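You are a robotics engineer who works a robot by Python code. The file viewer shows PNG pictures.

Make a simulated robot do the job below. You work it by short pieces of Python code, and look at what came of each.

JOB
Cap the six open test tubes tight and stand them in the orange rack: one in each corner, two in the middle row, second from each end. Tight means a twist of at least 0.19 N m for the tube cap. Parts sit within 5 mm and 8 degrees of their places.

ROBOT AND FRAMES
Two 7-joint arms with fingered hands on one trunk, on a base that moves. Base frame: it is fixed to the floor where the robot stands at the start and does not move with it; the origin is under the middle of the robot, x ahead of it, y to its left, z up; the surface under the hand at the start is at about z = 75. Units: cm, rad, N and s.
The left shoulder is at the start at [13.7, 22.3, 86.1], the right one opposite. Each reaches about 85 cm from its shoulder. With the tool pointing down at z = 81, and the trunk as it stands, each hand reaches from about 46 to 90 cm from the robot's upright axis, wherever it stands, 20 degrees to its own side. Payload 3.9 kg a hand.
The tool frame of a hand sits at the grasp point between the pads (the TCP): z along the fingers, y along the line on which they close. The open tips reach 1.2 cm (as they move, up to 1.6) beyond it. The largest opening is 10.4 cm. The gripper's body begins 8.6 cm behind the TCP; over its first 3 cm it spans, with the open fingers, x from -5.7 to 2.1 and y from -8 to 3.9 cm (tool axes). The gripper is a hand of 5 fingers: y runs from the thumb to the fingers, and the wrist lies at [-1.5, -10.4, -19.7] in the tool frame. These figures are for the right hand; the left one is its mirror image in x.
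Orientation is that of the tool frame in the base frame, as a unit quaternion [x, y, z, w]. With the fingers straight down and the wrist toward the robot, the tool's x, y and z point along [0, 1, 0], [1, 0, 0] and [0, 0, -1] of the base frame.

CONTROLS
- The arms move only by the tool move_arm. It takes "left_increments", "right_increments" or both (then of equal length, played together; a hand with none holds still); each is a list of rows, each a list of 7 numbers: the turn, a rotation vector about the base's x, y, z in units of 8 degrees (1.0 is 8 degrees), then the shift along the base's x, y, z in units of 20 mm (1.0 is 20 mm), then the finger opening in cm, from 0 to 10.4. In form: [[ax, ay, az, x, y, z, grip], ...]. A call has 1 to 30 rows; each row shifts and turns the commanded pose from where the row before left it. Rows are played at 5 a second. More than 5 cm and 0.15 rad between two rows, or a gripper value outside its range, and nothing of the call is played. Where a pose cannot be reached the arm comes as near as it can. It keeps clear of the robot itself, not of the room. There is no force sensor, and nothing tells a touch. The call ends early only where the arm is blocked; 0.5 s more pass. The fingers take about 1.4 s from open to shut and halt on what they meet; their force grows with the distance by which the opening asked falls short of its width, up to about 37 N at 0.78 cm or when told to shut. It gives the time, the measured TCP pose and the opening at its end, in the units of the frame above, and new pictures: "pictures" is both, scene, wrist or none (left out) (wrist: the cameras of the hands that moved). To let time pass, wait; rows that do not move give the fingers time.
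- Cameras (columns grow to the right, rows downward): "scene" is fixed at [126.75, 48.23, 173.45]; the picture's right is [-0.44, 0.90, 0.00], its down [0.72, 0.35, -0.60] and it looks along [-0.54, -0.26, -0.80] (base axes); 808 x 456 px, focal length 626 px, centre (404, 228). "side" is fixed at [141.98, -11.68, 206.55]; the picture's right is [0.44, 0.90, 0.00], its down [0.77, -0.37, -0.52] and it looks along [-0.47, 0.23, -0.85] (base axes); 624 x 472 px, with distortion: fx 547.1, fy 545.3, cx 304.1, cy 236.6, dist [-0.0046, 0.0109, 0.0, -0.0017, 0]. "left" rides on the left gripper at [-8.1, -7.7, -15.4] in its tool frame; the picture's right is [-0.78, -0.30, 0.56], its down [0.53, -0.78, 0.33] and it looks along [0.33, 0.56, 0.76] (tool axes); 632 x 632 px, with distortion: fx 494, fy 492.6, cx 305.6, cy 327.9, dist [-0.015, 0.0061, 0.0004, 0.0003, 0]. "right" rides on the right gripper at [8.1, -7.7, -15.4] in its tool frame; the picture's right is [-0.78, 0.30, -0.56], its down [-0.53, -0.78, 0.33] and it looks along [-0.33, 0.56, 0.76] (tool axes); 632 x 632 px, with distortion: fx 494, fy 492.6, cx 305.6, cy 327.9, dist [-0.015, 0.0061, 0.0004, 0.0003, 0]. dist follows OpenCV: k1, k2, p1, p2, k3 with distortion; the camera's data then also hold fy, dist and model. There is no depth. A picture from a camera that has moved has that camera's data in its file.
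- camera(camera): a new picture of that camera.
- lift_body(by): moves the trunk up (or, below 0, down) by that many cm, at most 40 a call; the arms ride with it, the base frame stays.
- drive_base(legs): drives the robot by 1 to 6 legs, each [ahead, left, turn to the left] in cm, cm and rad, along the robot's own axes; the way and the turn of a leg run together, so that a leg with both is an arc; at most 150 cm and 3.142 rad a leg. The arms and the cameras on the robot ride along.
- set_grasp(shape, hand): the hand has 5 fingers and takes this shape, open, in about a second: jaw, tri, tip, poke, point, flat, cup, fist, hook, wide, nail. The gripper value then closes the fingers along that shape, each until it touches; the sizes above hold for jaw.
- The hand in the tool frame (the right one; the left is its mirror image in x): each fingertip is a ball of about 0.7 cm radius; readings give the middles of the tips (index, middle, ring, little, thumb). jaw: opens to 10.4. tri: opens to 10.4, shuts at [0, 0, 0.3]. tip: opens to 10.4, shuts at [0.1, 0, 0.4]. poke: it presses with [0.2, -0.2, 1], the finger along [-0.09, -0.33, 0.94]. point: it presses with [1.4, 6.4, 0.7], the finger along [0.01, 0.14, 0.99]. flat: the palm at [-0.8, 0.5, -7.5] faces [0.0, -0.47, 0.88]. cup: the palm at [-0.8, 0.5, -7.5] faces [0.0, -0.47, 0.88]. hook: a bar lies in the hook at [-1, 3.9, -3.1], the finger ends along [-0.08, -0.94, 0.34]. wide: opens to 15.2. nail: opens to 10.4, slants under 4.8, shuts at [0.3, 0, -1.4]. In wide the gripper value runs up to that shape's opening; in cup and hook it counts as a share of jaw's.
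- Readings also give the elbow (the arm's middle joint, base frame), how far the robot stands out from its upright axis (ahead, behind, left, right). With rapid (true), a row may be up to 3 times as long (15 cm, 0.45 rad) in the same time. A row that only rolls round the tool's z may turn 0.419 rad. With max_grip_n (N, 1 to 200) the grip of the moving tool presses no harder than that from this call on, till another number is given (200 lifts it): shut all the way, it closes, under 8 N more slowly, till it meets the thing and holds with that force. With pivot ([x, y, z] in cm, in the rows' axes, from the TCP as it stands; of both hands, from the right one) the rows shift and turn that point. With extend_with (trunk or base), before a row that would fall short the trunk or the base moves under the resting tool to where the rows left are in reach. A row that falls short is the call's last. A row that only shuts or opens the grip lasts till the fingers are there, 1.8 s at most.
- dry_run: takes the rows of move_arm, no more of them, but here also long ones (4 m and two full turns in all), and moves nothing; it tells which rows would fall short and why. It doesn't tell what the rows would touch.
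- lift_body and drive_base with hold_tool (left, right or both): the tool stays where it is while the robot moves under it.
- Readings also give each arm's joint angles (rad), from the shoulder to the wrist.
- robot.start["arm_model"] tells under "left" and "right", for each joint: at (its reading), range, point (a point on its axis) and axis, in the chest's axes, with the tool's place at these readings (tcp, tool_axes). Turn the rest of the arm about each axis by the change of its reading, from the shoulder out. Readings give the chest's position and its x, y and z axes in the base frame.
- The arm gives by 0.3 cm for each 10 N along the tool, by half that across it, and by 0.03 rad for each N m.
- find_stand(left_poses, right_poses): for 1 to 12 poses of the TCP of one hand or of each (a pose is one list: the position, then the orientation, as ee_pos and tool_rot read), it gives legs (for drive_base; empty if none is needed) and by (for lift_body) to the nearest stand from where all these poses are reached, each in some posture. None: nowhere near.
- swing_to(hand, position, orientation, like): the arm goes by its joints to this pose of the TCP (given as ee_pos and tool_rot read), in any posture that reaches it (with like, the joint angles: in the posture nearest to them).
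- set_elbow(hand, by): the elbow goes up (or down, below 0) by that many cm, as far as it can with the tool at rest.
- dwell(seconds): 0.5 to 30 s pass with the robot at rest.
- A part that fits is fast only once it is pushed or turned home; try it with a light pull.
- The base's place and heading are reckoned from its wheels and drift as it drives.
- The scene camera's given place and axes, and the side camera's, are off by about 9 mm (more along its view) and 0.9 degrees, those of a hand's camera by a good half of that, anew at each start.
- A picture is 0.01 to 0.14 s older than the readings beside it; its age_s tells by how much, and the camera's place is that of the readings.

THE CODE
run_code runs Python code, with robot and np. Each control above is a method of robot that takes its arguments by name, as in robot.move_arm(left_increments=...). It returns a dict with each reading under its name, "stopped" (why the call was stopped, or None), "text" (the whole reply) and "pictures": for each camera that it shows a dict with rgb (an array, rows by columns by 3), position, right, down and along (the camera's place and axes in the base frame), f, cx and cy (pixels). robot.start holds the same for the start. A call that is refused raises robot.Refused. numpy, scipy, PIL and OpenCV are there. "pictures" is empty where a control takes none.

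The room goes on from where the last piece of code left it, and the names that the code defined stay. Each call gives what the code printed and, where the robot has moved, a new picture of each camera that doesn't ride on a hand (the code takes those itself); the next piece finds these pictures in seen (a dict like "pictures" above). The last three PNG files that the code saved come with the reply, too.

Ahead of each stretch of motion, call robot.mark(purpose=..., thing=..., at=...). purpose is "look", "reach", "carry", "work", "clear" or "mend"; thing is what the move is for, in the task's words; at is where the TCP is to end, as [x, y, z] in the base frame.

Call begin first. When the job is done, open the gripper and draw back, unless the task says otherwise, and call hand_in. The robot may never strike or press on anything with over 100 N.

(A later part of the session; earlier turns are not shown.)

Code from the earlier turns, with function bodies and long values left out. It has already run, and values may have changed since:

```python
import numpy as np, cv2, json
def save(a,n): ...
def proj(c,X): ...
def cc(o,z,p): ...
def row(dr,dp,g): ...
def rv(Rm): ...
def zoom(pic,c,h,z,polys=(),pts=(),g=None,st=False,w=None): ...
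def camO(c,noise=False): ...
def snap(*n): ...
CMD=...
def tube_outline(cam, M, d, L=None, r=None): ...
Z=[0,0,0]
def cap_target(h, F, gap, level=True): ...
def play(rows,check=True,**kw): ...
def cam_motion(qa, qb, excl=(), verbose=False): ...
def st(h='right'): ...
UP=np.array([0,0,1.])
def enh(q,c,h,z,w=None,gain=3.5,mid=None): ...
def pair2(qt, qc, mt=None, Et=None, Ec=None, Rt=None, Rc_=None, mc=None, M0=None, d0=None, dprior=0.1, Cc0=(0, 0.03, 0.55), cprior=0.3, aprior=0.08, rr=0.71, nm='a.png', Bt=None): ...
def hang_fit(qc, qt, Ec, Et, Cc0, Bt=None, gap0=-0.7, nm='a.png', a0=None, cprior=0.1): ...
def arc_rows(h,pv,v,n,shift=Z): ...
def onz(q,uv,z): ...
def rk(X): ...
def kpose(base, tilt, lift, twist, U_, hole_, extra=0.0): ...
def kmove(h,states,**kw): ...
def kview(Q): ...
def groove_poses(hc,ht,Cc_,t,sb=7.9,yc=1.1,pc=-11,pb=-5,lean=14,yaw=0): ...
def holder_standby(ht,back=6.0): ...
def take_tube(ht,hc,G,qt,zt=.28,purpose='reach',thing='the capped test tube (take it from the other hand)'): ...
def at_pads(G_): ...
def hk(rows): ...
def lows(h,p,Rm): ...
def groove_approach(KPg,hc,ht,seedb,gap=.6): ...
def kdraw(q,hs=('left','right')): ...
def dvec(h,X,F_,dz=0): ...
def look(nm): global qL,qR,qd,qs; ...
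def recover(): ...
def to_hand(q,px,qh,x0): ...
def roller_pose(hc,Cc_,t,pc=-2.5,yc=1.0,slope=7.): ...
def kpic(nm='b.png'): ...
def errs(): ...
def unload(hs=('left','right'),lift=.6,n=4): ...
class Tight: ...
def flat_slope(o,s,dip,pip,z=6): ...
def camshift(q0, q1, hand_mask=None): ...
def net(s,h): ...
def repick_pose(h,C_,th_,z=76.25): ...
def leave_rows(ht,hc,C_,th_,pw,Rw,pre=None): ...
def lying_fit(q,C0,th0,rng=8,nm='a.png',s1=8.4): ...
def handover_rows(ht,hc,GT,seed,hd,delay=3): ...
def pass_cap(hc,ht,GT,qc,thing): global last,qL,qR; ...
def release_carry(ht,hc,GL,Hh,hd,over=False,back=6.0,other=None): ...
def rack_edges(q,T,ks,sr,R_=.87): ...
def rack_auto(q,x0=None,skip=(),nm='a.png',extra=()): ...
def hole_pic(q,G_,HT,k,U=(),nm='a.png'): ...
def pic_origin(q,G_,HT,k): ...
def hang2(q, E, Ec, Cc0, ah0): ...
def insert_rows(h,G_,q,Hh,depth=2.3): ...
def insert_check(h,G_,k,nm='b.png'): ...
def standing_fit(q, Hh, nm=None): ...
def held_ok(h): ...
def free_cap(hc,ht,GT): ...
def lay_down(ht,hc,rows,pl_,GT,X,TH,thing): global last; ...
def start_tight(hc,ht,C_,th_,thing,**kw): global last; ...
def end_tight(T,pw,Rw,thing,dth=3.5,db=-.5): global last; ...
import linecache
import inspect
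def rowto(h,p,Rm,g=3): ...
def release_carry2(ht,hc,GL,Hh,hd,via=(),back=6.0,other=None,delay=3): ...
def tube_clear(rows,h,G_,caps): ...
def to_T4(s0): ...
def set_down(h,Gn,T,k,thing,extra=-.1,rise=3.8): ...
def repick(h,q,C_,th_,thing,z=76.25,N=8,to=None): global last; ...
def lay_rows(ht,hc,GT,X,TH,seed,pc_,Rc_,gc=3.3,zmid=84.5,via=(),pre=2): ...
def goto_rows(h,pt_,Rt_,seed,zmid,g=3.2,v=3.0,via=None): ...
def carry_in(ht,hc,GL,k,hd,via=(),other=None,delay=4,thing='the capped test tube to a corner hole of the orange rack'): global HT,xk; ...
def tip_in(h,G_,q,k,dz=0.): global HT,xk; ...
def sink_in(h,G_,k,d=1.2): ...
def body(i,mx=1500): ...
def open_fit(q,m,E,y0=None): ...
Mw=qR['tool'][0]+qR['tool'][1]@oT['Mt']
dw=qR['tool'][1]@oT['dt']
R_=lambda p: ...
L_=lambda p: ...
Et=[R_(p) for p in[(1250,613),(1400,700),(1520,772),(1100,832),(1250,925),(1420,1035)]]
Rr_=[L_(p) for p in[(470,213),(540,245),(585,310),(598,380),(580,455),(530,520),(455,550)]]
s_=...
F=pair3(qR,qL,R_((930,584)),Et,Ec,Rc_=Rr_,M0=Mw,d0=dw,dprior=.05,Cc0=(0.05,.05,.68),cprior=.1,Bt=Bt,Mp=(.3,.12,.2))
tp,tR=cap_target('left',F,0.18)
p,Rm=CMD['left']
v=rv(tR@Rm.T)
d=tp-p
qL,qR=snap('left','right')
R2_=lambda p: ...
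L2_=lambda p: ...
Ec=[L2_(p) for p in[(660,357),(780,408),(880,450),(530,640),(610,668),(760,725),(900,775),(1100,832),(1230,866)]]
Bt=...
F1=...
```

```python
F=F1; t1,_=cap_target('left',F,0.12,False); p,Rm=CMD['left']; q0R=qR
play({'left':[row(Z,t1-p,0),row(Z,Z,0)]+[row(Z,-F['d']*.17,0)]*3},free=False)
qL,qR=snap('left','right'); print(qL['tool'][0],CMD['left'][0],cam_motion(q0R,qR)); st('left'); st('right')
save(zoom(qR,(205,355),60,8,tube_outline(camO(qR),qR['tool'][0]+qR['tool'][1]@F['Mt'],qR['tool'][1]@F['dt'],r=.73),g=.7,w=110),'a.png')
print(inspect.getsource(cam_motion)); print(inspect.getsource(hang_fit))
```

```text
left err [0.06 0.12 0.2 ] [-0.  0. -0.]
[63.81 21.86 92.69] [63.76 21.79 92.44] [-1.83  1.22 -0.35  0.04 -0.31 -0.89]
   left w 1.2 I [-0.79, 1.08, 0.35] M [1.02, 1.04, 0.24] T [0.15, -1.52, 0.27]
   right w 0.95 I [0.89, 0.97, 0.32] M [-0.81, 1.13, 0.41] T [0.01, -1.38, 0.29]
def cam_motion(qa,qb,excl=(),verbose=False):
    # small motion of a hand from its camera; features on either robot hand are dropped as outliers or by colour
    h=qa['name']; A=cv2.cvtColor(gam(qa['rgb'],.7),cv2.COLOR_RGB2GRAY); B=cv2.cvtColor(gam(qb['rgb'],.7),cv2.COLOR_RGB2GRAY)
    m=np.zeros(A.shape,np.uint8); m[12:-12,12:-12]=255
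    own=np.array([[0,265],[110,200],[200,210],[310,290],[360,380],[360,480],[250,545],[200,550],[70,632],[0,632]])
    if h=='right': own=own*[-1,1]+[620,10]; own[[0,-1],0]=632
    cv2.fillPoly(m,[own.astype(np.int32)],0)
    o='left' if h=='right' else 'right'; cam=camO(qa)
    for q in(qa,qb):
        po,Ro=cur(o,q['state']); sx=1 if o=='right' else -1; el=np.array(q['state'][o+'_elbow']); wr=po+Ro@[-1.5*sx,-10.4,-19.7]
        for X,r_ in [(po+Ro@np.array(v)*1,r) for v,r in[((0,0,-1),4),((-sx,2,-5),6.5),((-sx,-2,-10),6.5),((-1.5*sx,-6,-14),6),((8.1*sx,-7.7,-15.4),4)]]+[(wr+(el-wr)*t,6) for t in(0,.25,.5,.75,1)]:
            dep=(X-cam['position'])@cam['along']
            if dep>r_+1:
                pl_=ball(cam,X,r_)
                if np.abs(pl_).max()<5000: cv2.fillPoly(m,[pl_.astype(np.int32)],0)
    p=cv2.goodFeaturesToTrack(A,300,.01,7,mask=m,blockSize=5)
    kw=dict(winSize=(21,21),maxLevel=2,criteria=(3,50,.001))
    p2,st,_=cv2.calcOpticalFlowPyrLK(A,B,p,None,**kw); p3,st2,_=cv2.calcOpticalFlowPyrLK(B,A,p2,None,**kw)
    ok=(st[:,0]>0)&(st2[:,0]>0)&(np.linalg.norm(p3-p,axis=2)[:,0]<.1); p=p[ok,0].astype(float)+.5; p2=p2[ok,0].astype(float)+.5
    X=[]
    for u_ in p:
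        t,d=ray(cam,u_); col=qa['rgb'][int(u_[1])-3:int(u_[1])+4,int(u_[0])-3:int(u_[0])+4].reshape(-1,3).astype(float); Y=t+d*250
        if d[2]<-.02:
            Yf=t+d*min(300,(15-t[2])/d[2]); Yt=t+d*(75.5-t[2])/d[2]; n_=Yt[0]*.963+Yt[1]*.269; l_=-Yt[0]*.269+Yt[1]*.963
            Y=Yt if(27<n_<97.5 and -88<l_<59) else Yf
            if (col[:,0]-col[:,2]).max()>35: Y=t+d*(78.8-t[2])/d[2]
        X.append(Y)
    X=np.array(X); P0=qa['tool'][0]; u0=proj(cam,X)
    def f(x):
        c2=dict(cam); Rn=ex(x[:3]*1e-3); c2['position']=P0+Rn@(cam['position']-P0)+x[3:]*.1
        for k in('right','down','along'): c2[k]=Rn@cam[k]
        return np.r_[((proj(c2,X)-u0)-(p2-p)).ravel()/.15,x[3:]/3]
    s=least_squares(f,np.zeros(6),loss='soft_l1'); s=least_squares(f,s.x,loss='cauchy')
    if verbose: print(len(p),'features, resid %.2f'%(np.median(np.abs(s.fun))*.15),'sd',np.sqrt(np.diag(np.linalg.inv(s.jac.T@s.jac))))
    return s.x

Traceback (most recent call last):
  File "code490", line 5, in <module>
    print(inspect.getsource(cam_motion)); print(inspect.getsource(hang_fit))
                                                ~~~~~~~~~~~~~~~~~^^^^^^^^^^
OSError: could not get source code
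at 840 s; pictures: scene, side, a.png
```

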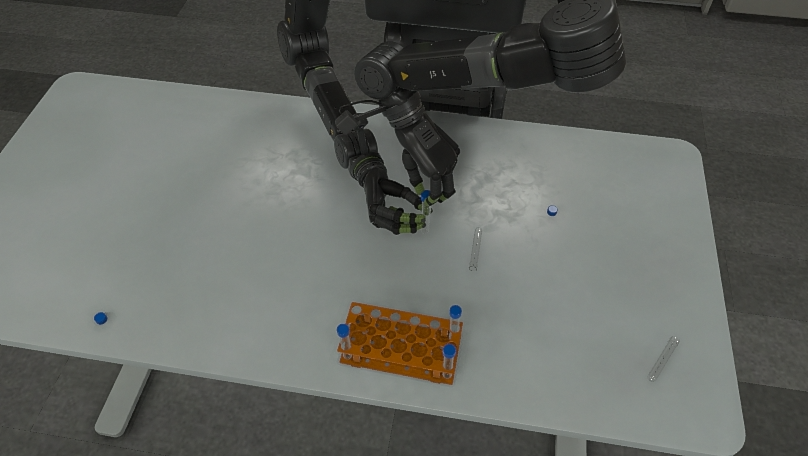

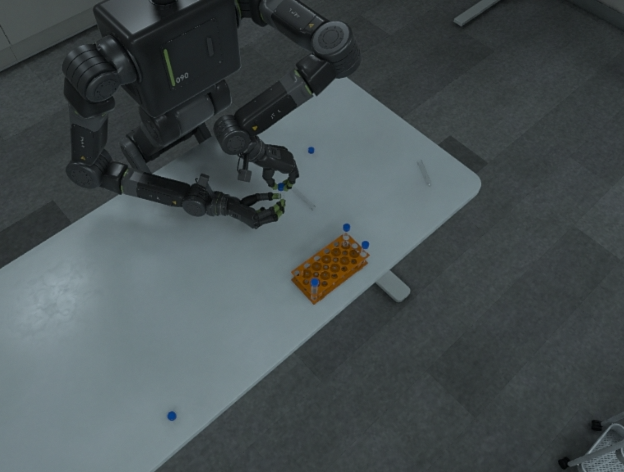

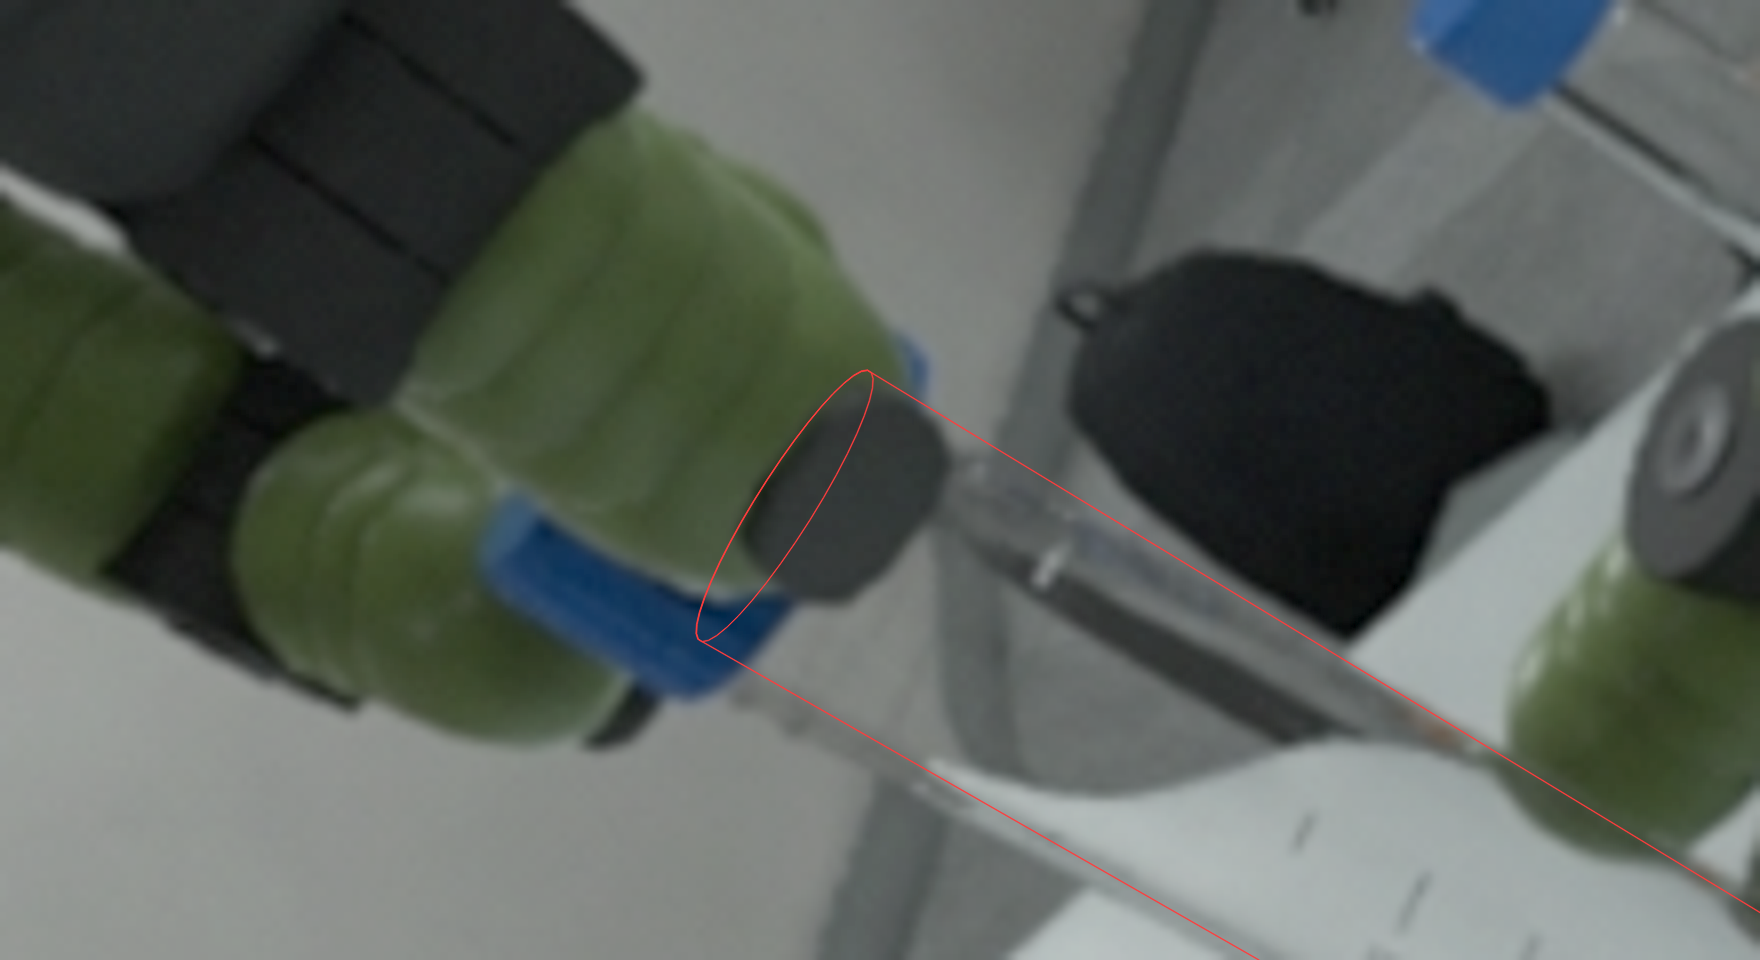

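```python
qLc,qRc=qL,qR
robot.mark(purpose='mend',thing='fourth cap: caught on the rim, lift and centre it',at=[float(v) for v in CMD['left'][0]+UP*.7])
play({'left':[row(Z,F['d']*.35,0),row(Z,F['d']*.35,0)]},free=False)
qL,qR=snap('left','right'); st('left'); st('right'); print(qL['tool'][0],CMD['left'][0],cam_motion(q0R,qR))
save(zoom(qR,(205,355),60,8,g=.7,w=110),'a.png')
save(np.vstack([enh(q_,(365,425),45,10,w=80,gain=2.0) for q_ in(qL,qLc)]),'b.png')
```

```text
left err [0.05 0.02 0.04] [-0.  0. -0.]
   left w 1.08 I [-0.89, 1.02, 0.32] M [0.76, 1.25, 0.41] T [0.26, -1.41, 0.26]
   right w 0.95 I [0.89, 0.97, 0.32] M [-0.81, 1.13, 0.41] T [0.01, -1.38, 0.29]
[63.82 21.83 93.2 ] [63.77 21.79 93.14] [ 0.86 -0.7   0.01  0.32  0.16  0.27]
at 841 s; pictures: scene, side, a.png, b.png
```

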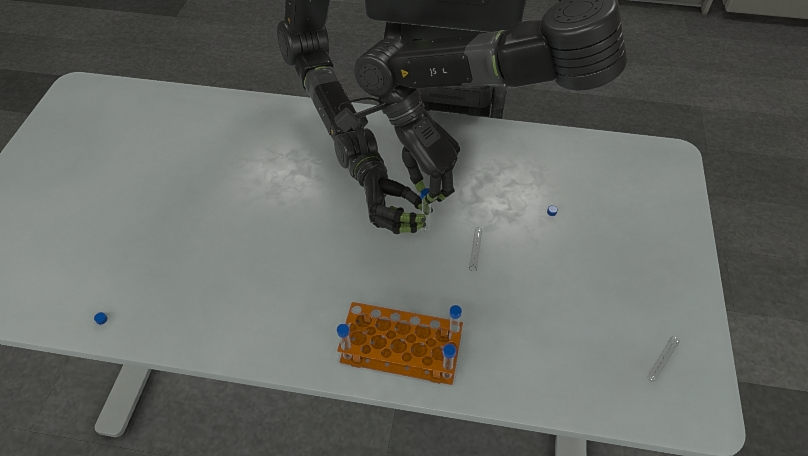

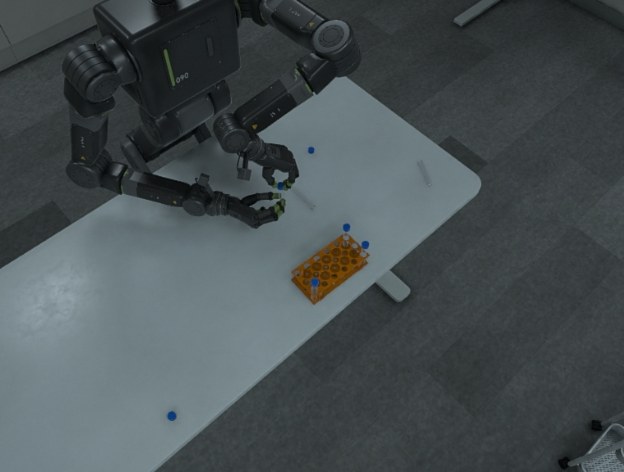

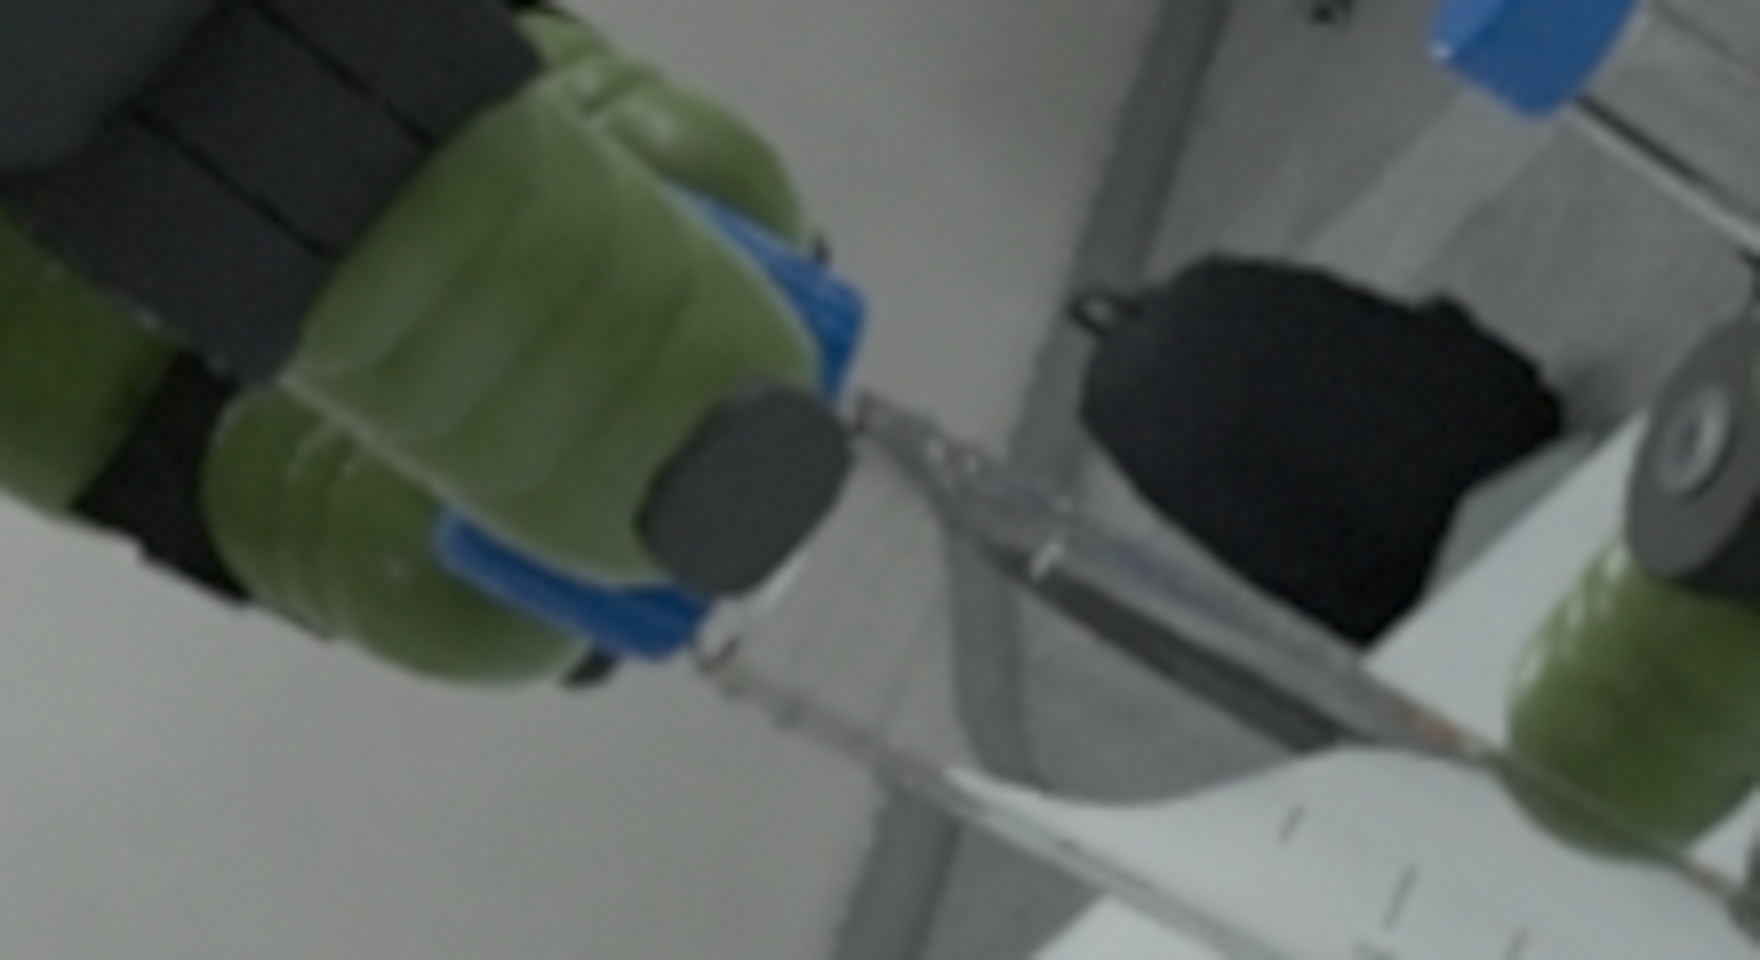

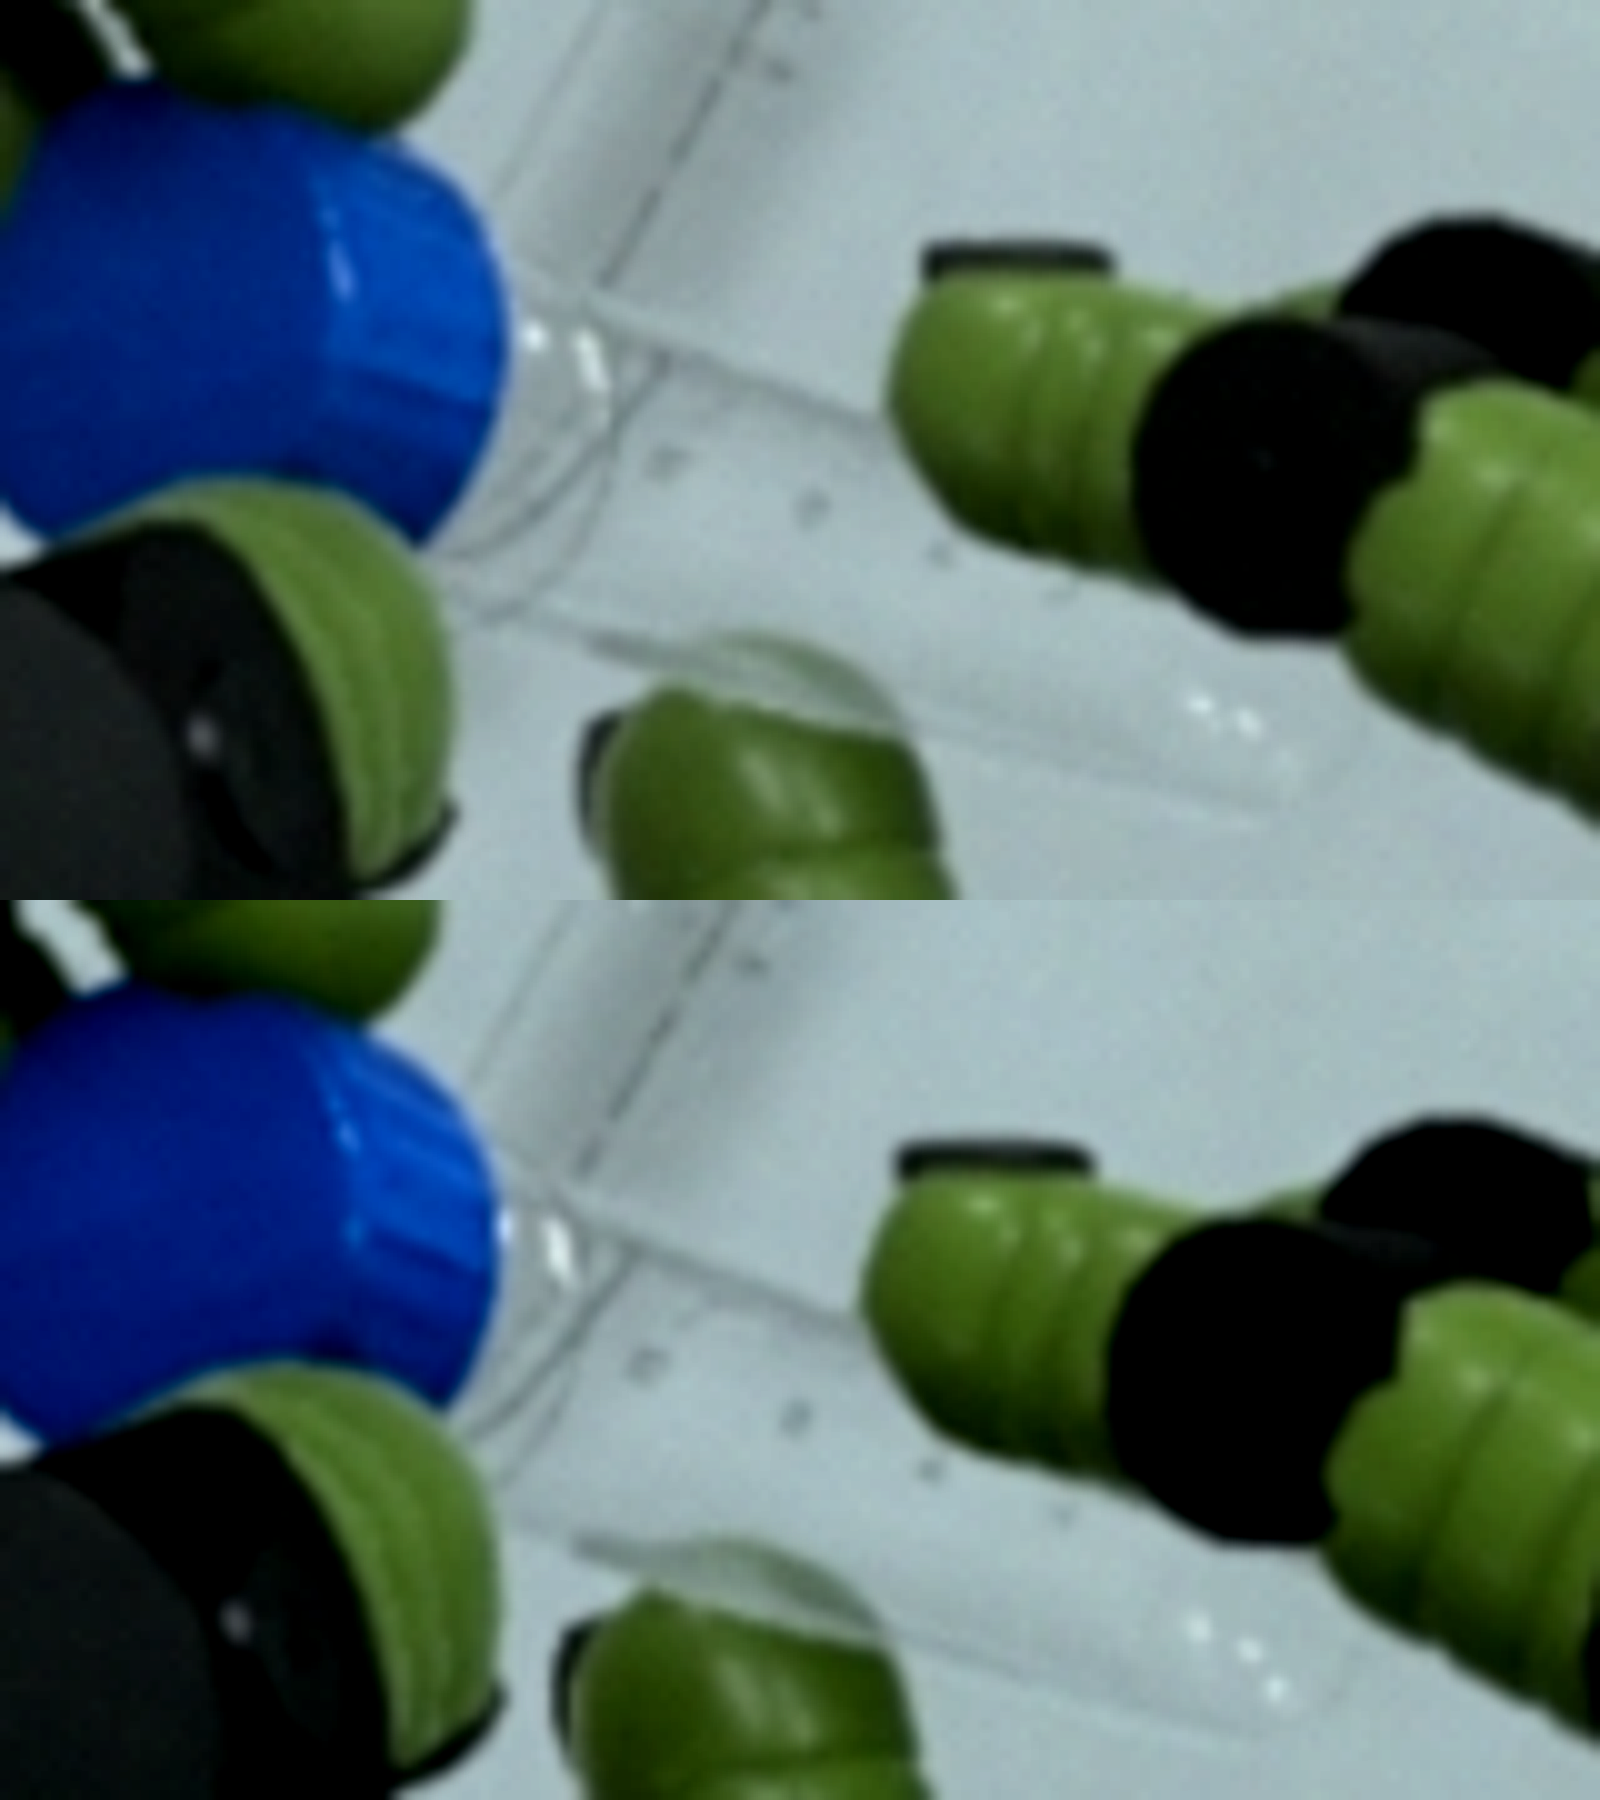

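```python
L2_=lambda p:cc((285,380),10,p)
Et=[R2_(p) for p in[(1130,540),(1300,635),(1450,722),(960,808),(1100,884),(1230,956)]]
Ec=[L2_(p) for p in[(640,325),(760,375),(860,420),(520,622),(600,648),(760,695),(900,737),(1100,787),(1250,822)]]
Bt=[R2_(p) for p in[(866,305),(660,660),(437,548),(700,198),(780,248),(520,598),(600,640),(852,360),(838,400),(715,600),(695,640),(445,510)]]
mt=R2_((787,533))
F2=pair3(qR,qL,mt,Et,Ec,M0=F['M'],d0=F['d'],dprior=.04,Cc0=F['Cc'],cprior=.12,Bt=Bt,aprior=.08,Mp=(.15,.15,.2),r0=.73,rs=.01)
```

```text
mouth [63.69 21.92 91.63] d [-0.02 -0.    1.  ] | in hand [ 5.06 -0.23  0.79] [ 1.   -0.03  0.02] 
cap [63.81 21.88 92.43] a [-0.02  0.02  1.  ] [0.03 0.03] | in hand [0.14 0.14 0.75] [ 0.03  0.02 -1.  ] 
offset [ 0.09 -0.14 -0.03 -0.   -0.   -0.    0.07 -0.19  0.73] rel sd [0.02 0.04 0.03] cost 13.3/90
rim gap 0.25 lateral [ 0.14 -0.06  0.  ] tilt deg 1.4
at 841 s; pictures: a.png
```

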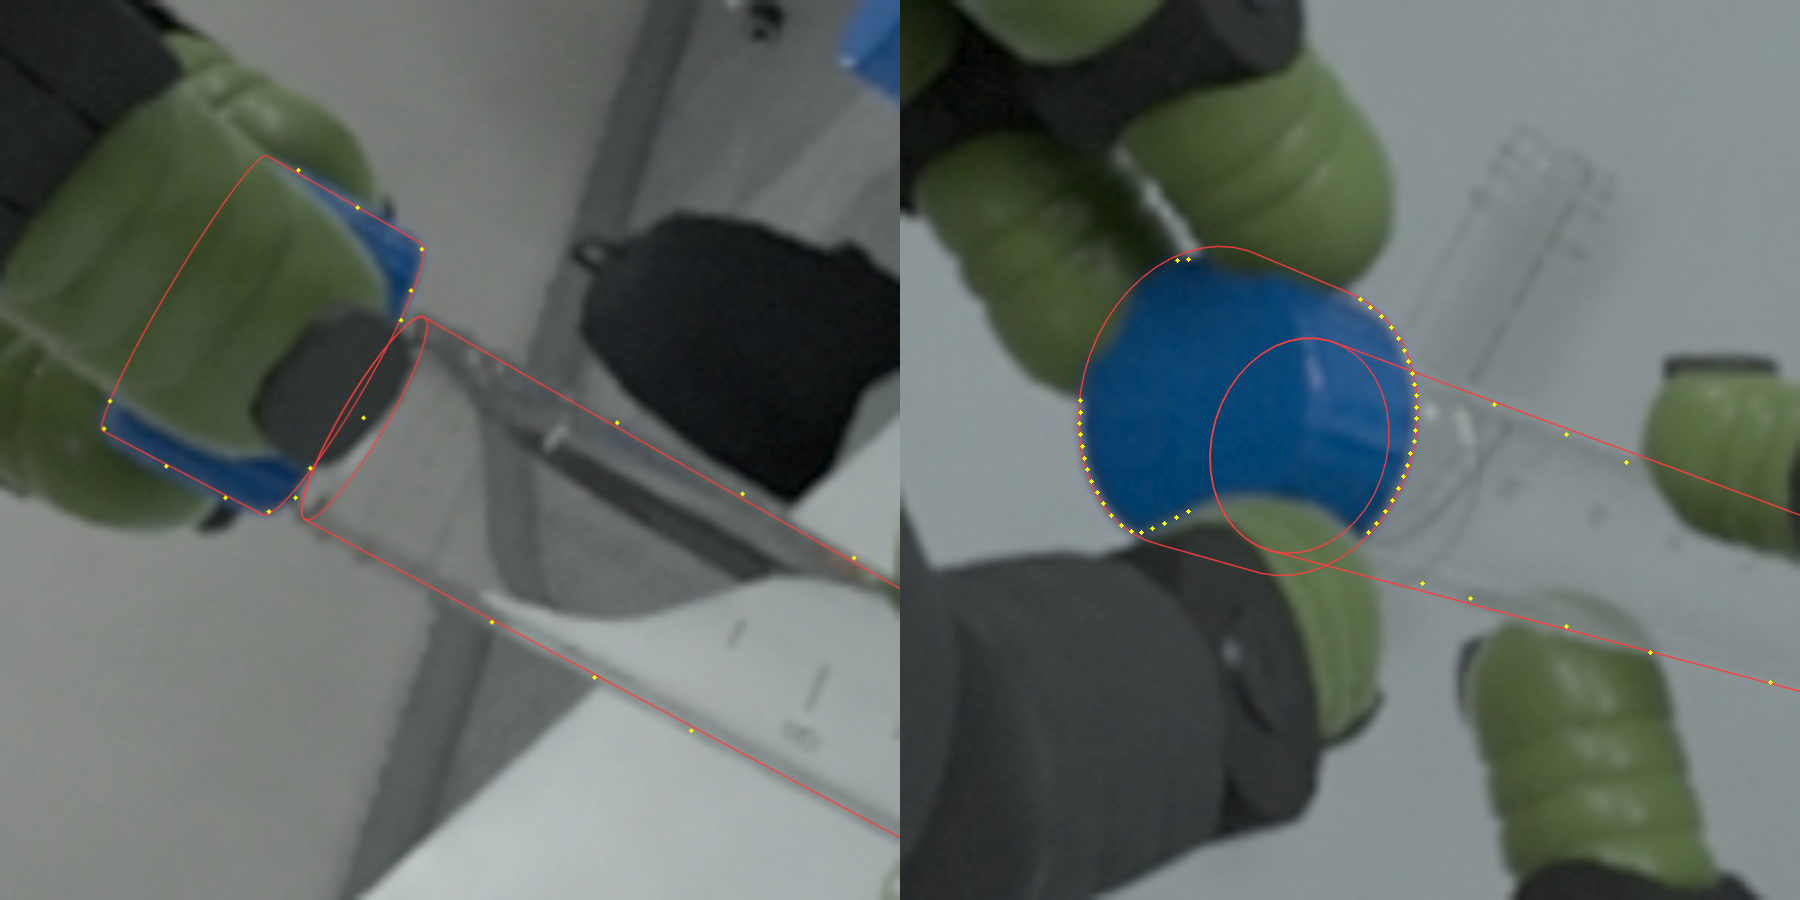

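```python
def snap_avg(h,n=8):
    q=snap(h); A=q['rgb'].astype(float)
    for i in range(n-1): A+=robot.camera(camera=h)['pictures'][h]['rgb']
    q['rgbf']=A/n; q['rgb']=np.round(A/n).astype(np.uint8); return q
def hp(q,c,hw,z,w=None,gain=7,sig=5,ov=()):
    w=w or hw; A=q.get('rgbf',q['rgb']).astype(np.float32).mean(2); x0,y0=int(round(c[0]))-w,int(round(c[1]))-hw
    A=A[y0:y0+2*hw,x0:x0+2*w]; m=np.percentile(A,75); B=np.clip((A-m)*gain+170,0,255); B=cv2.resize(B,None,fx=z,fy=z,interpolation=cv2.INTER_CUBIC).clip(0,255).astype(np.uint8); B=np.dstack([B]*3)
    for P_ in ov:
        for u_ in np.array(P_)[::1]: cv2.circle(B,tuple(np.round((u_-[x0,y0])*z).astype(int)),2,(255,0,0),-1)
    return B
qLa=snap_avg('left'); qRa=snap_avg('right')
def ringd(M,d,r,n=40):
    u_=np.cross(d,[1,0,0]); u_/=np.linalg.norm(u_); v_=np.cross(d,u_); t=np.linspace(0,2*np.pi,n,endpoint=False)[:,None]; return M+r*(np.cos(t)*u_+np.sin(t)*v_)
save(hp(qLa,(360,430),40,14,w=65,ov=[proj(F2['cc'],ringd(F2['M']-F2['d']*1.12,F2['d'],.83))]),'a.png')
save(hp(qRa,(205,360),40,14,w=65,gain=4,ov=[proj(F2['ct'],ringd(F2['M']-F2['d']*1.12,F2['d'],.83))]),'b.png')
```

```text
at 841 s; pictures: a.png, b.png
```

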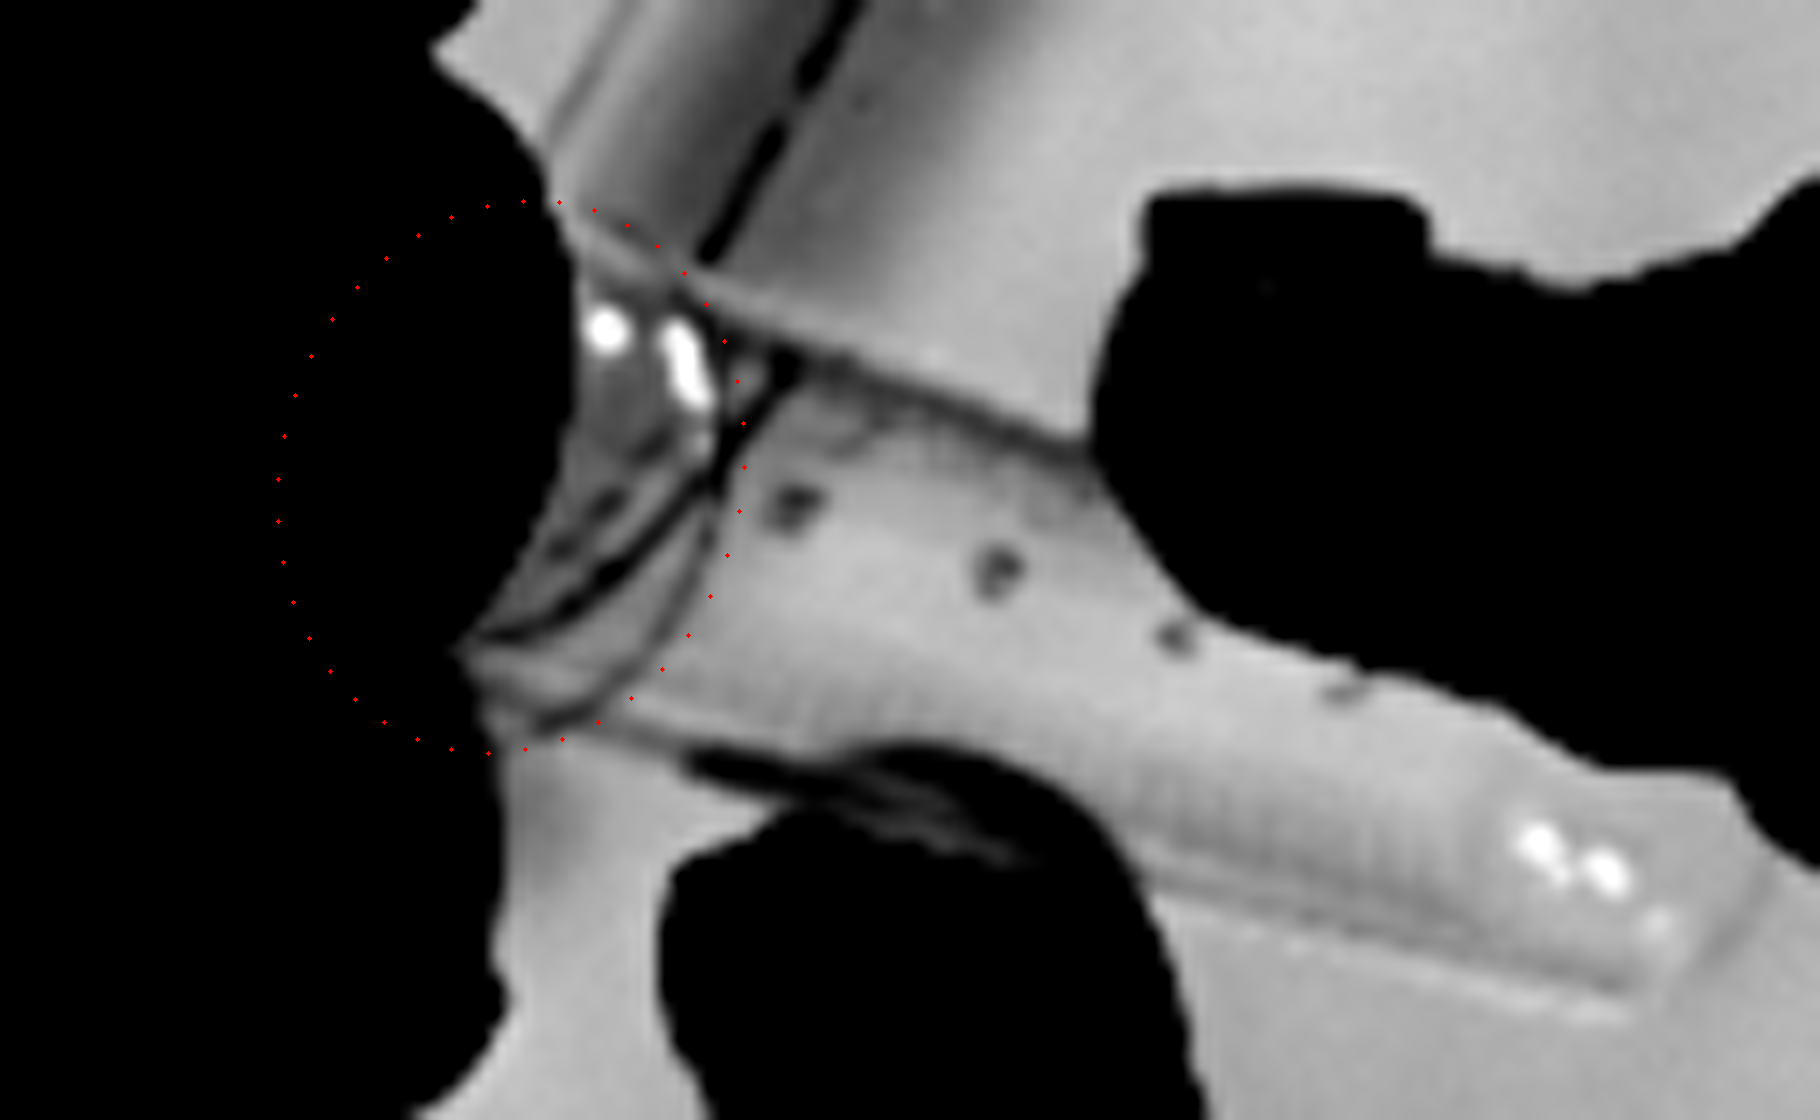

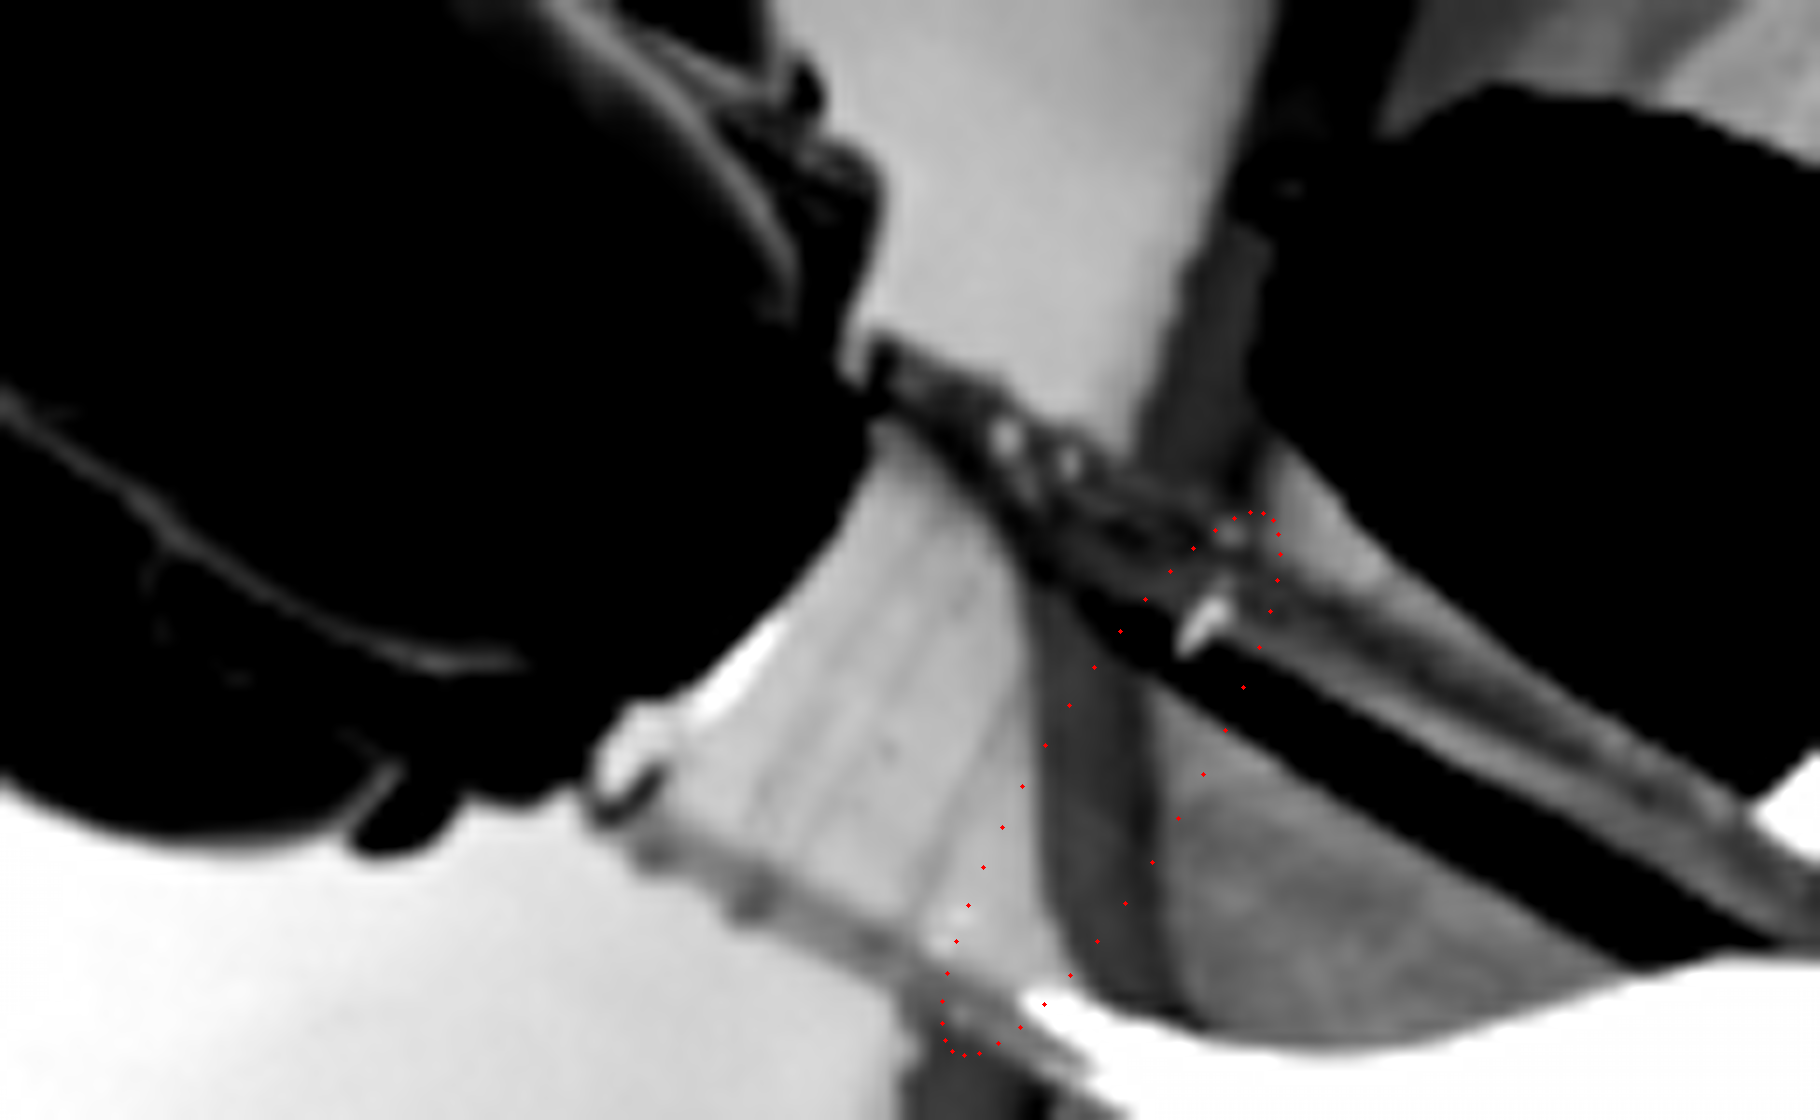

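```python
F=F2
play({'left':[row(Z,np.array([-.13,.055,-.06]),0),row(Z,np.array([0,0,-.06]),0)]},free=False)
qL=snap_avg('left'); qR=snap_avg('right'); st('left'); st('right')
save(zoom(qR,(195,355),42,14,g=.7,w=65),'a.png'); save(hp(qL,(360,425),40,14,w=65,gain=5),'b.png')
```

```text
left err [-0.01 -0.02  0.1 ] [-0.  0. -0.]
   left w 1.13 I [-0.89, 1.02, 0.32] M [0.83, 1.16, 0.36] T [0.13, -1.51, 0.39]
   right w 0.95 I [0.89, 0.97, 0.32] M [-0.81, 1.13, 0.41] T [0.01, -1.38, 0.29]
at 842 s; pictures: scene, side, a.png, b.png
```

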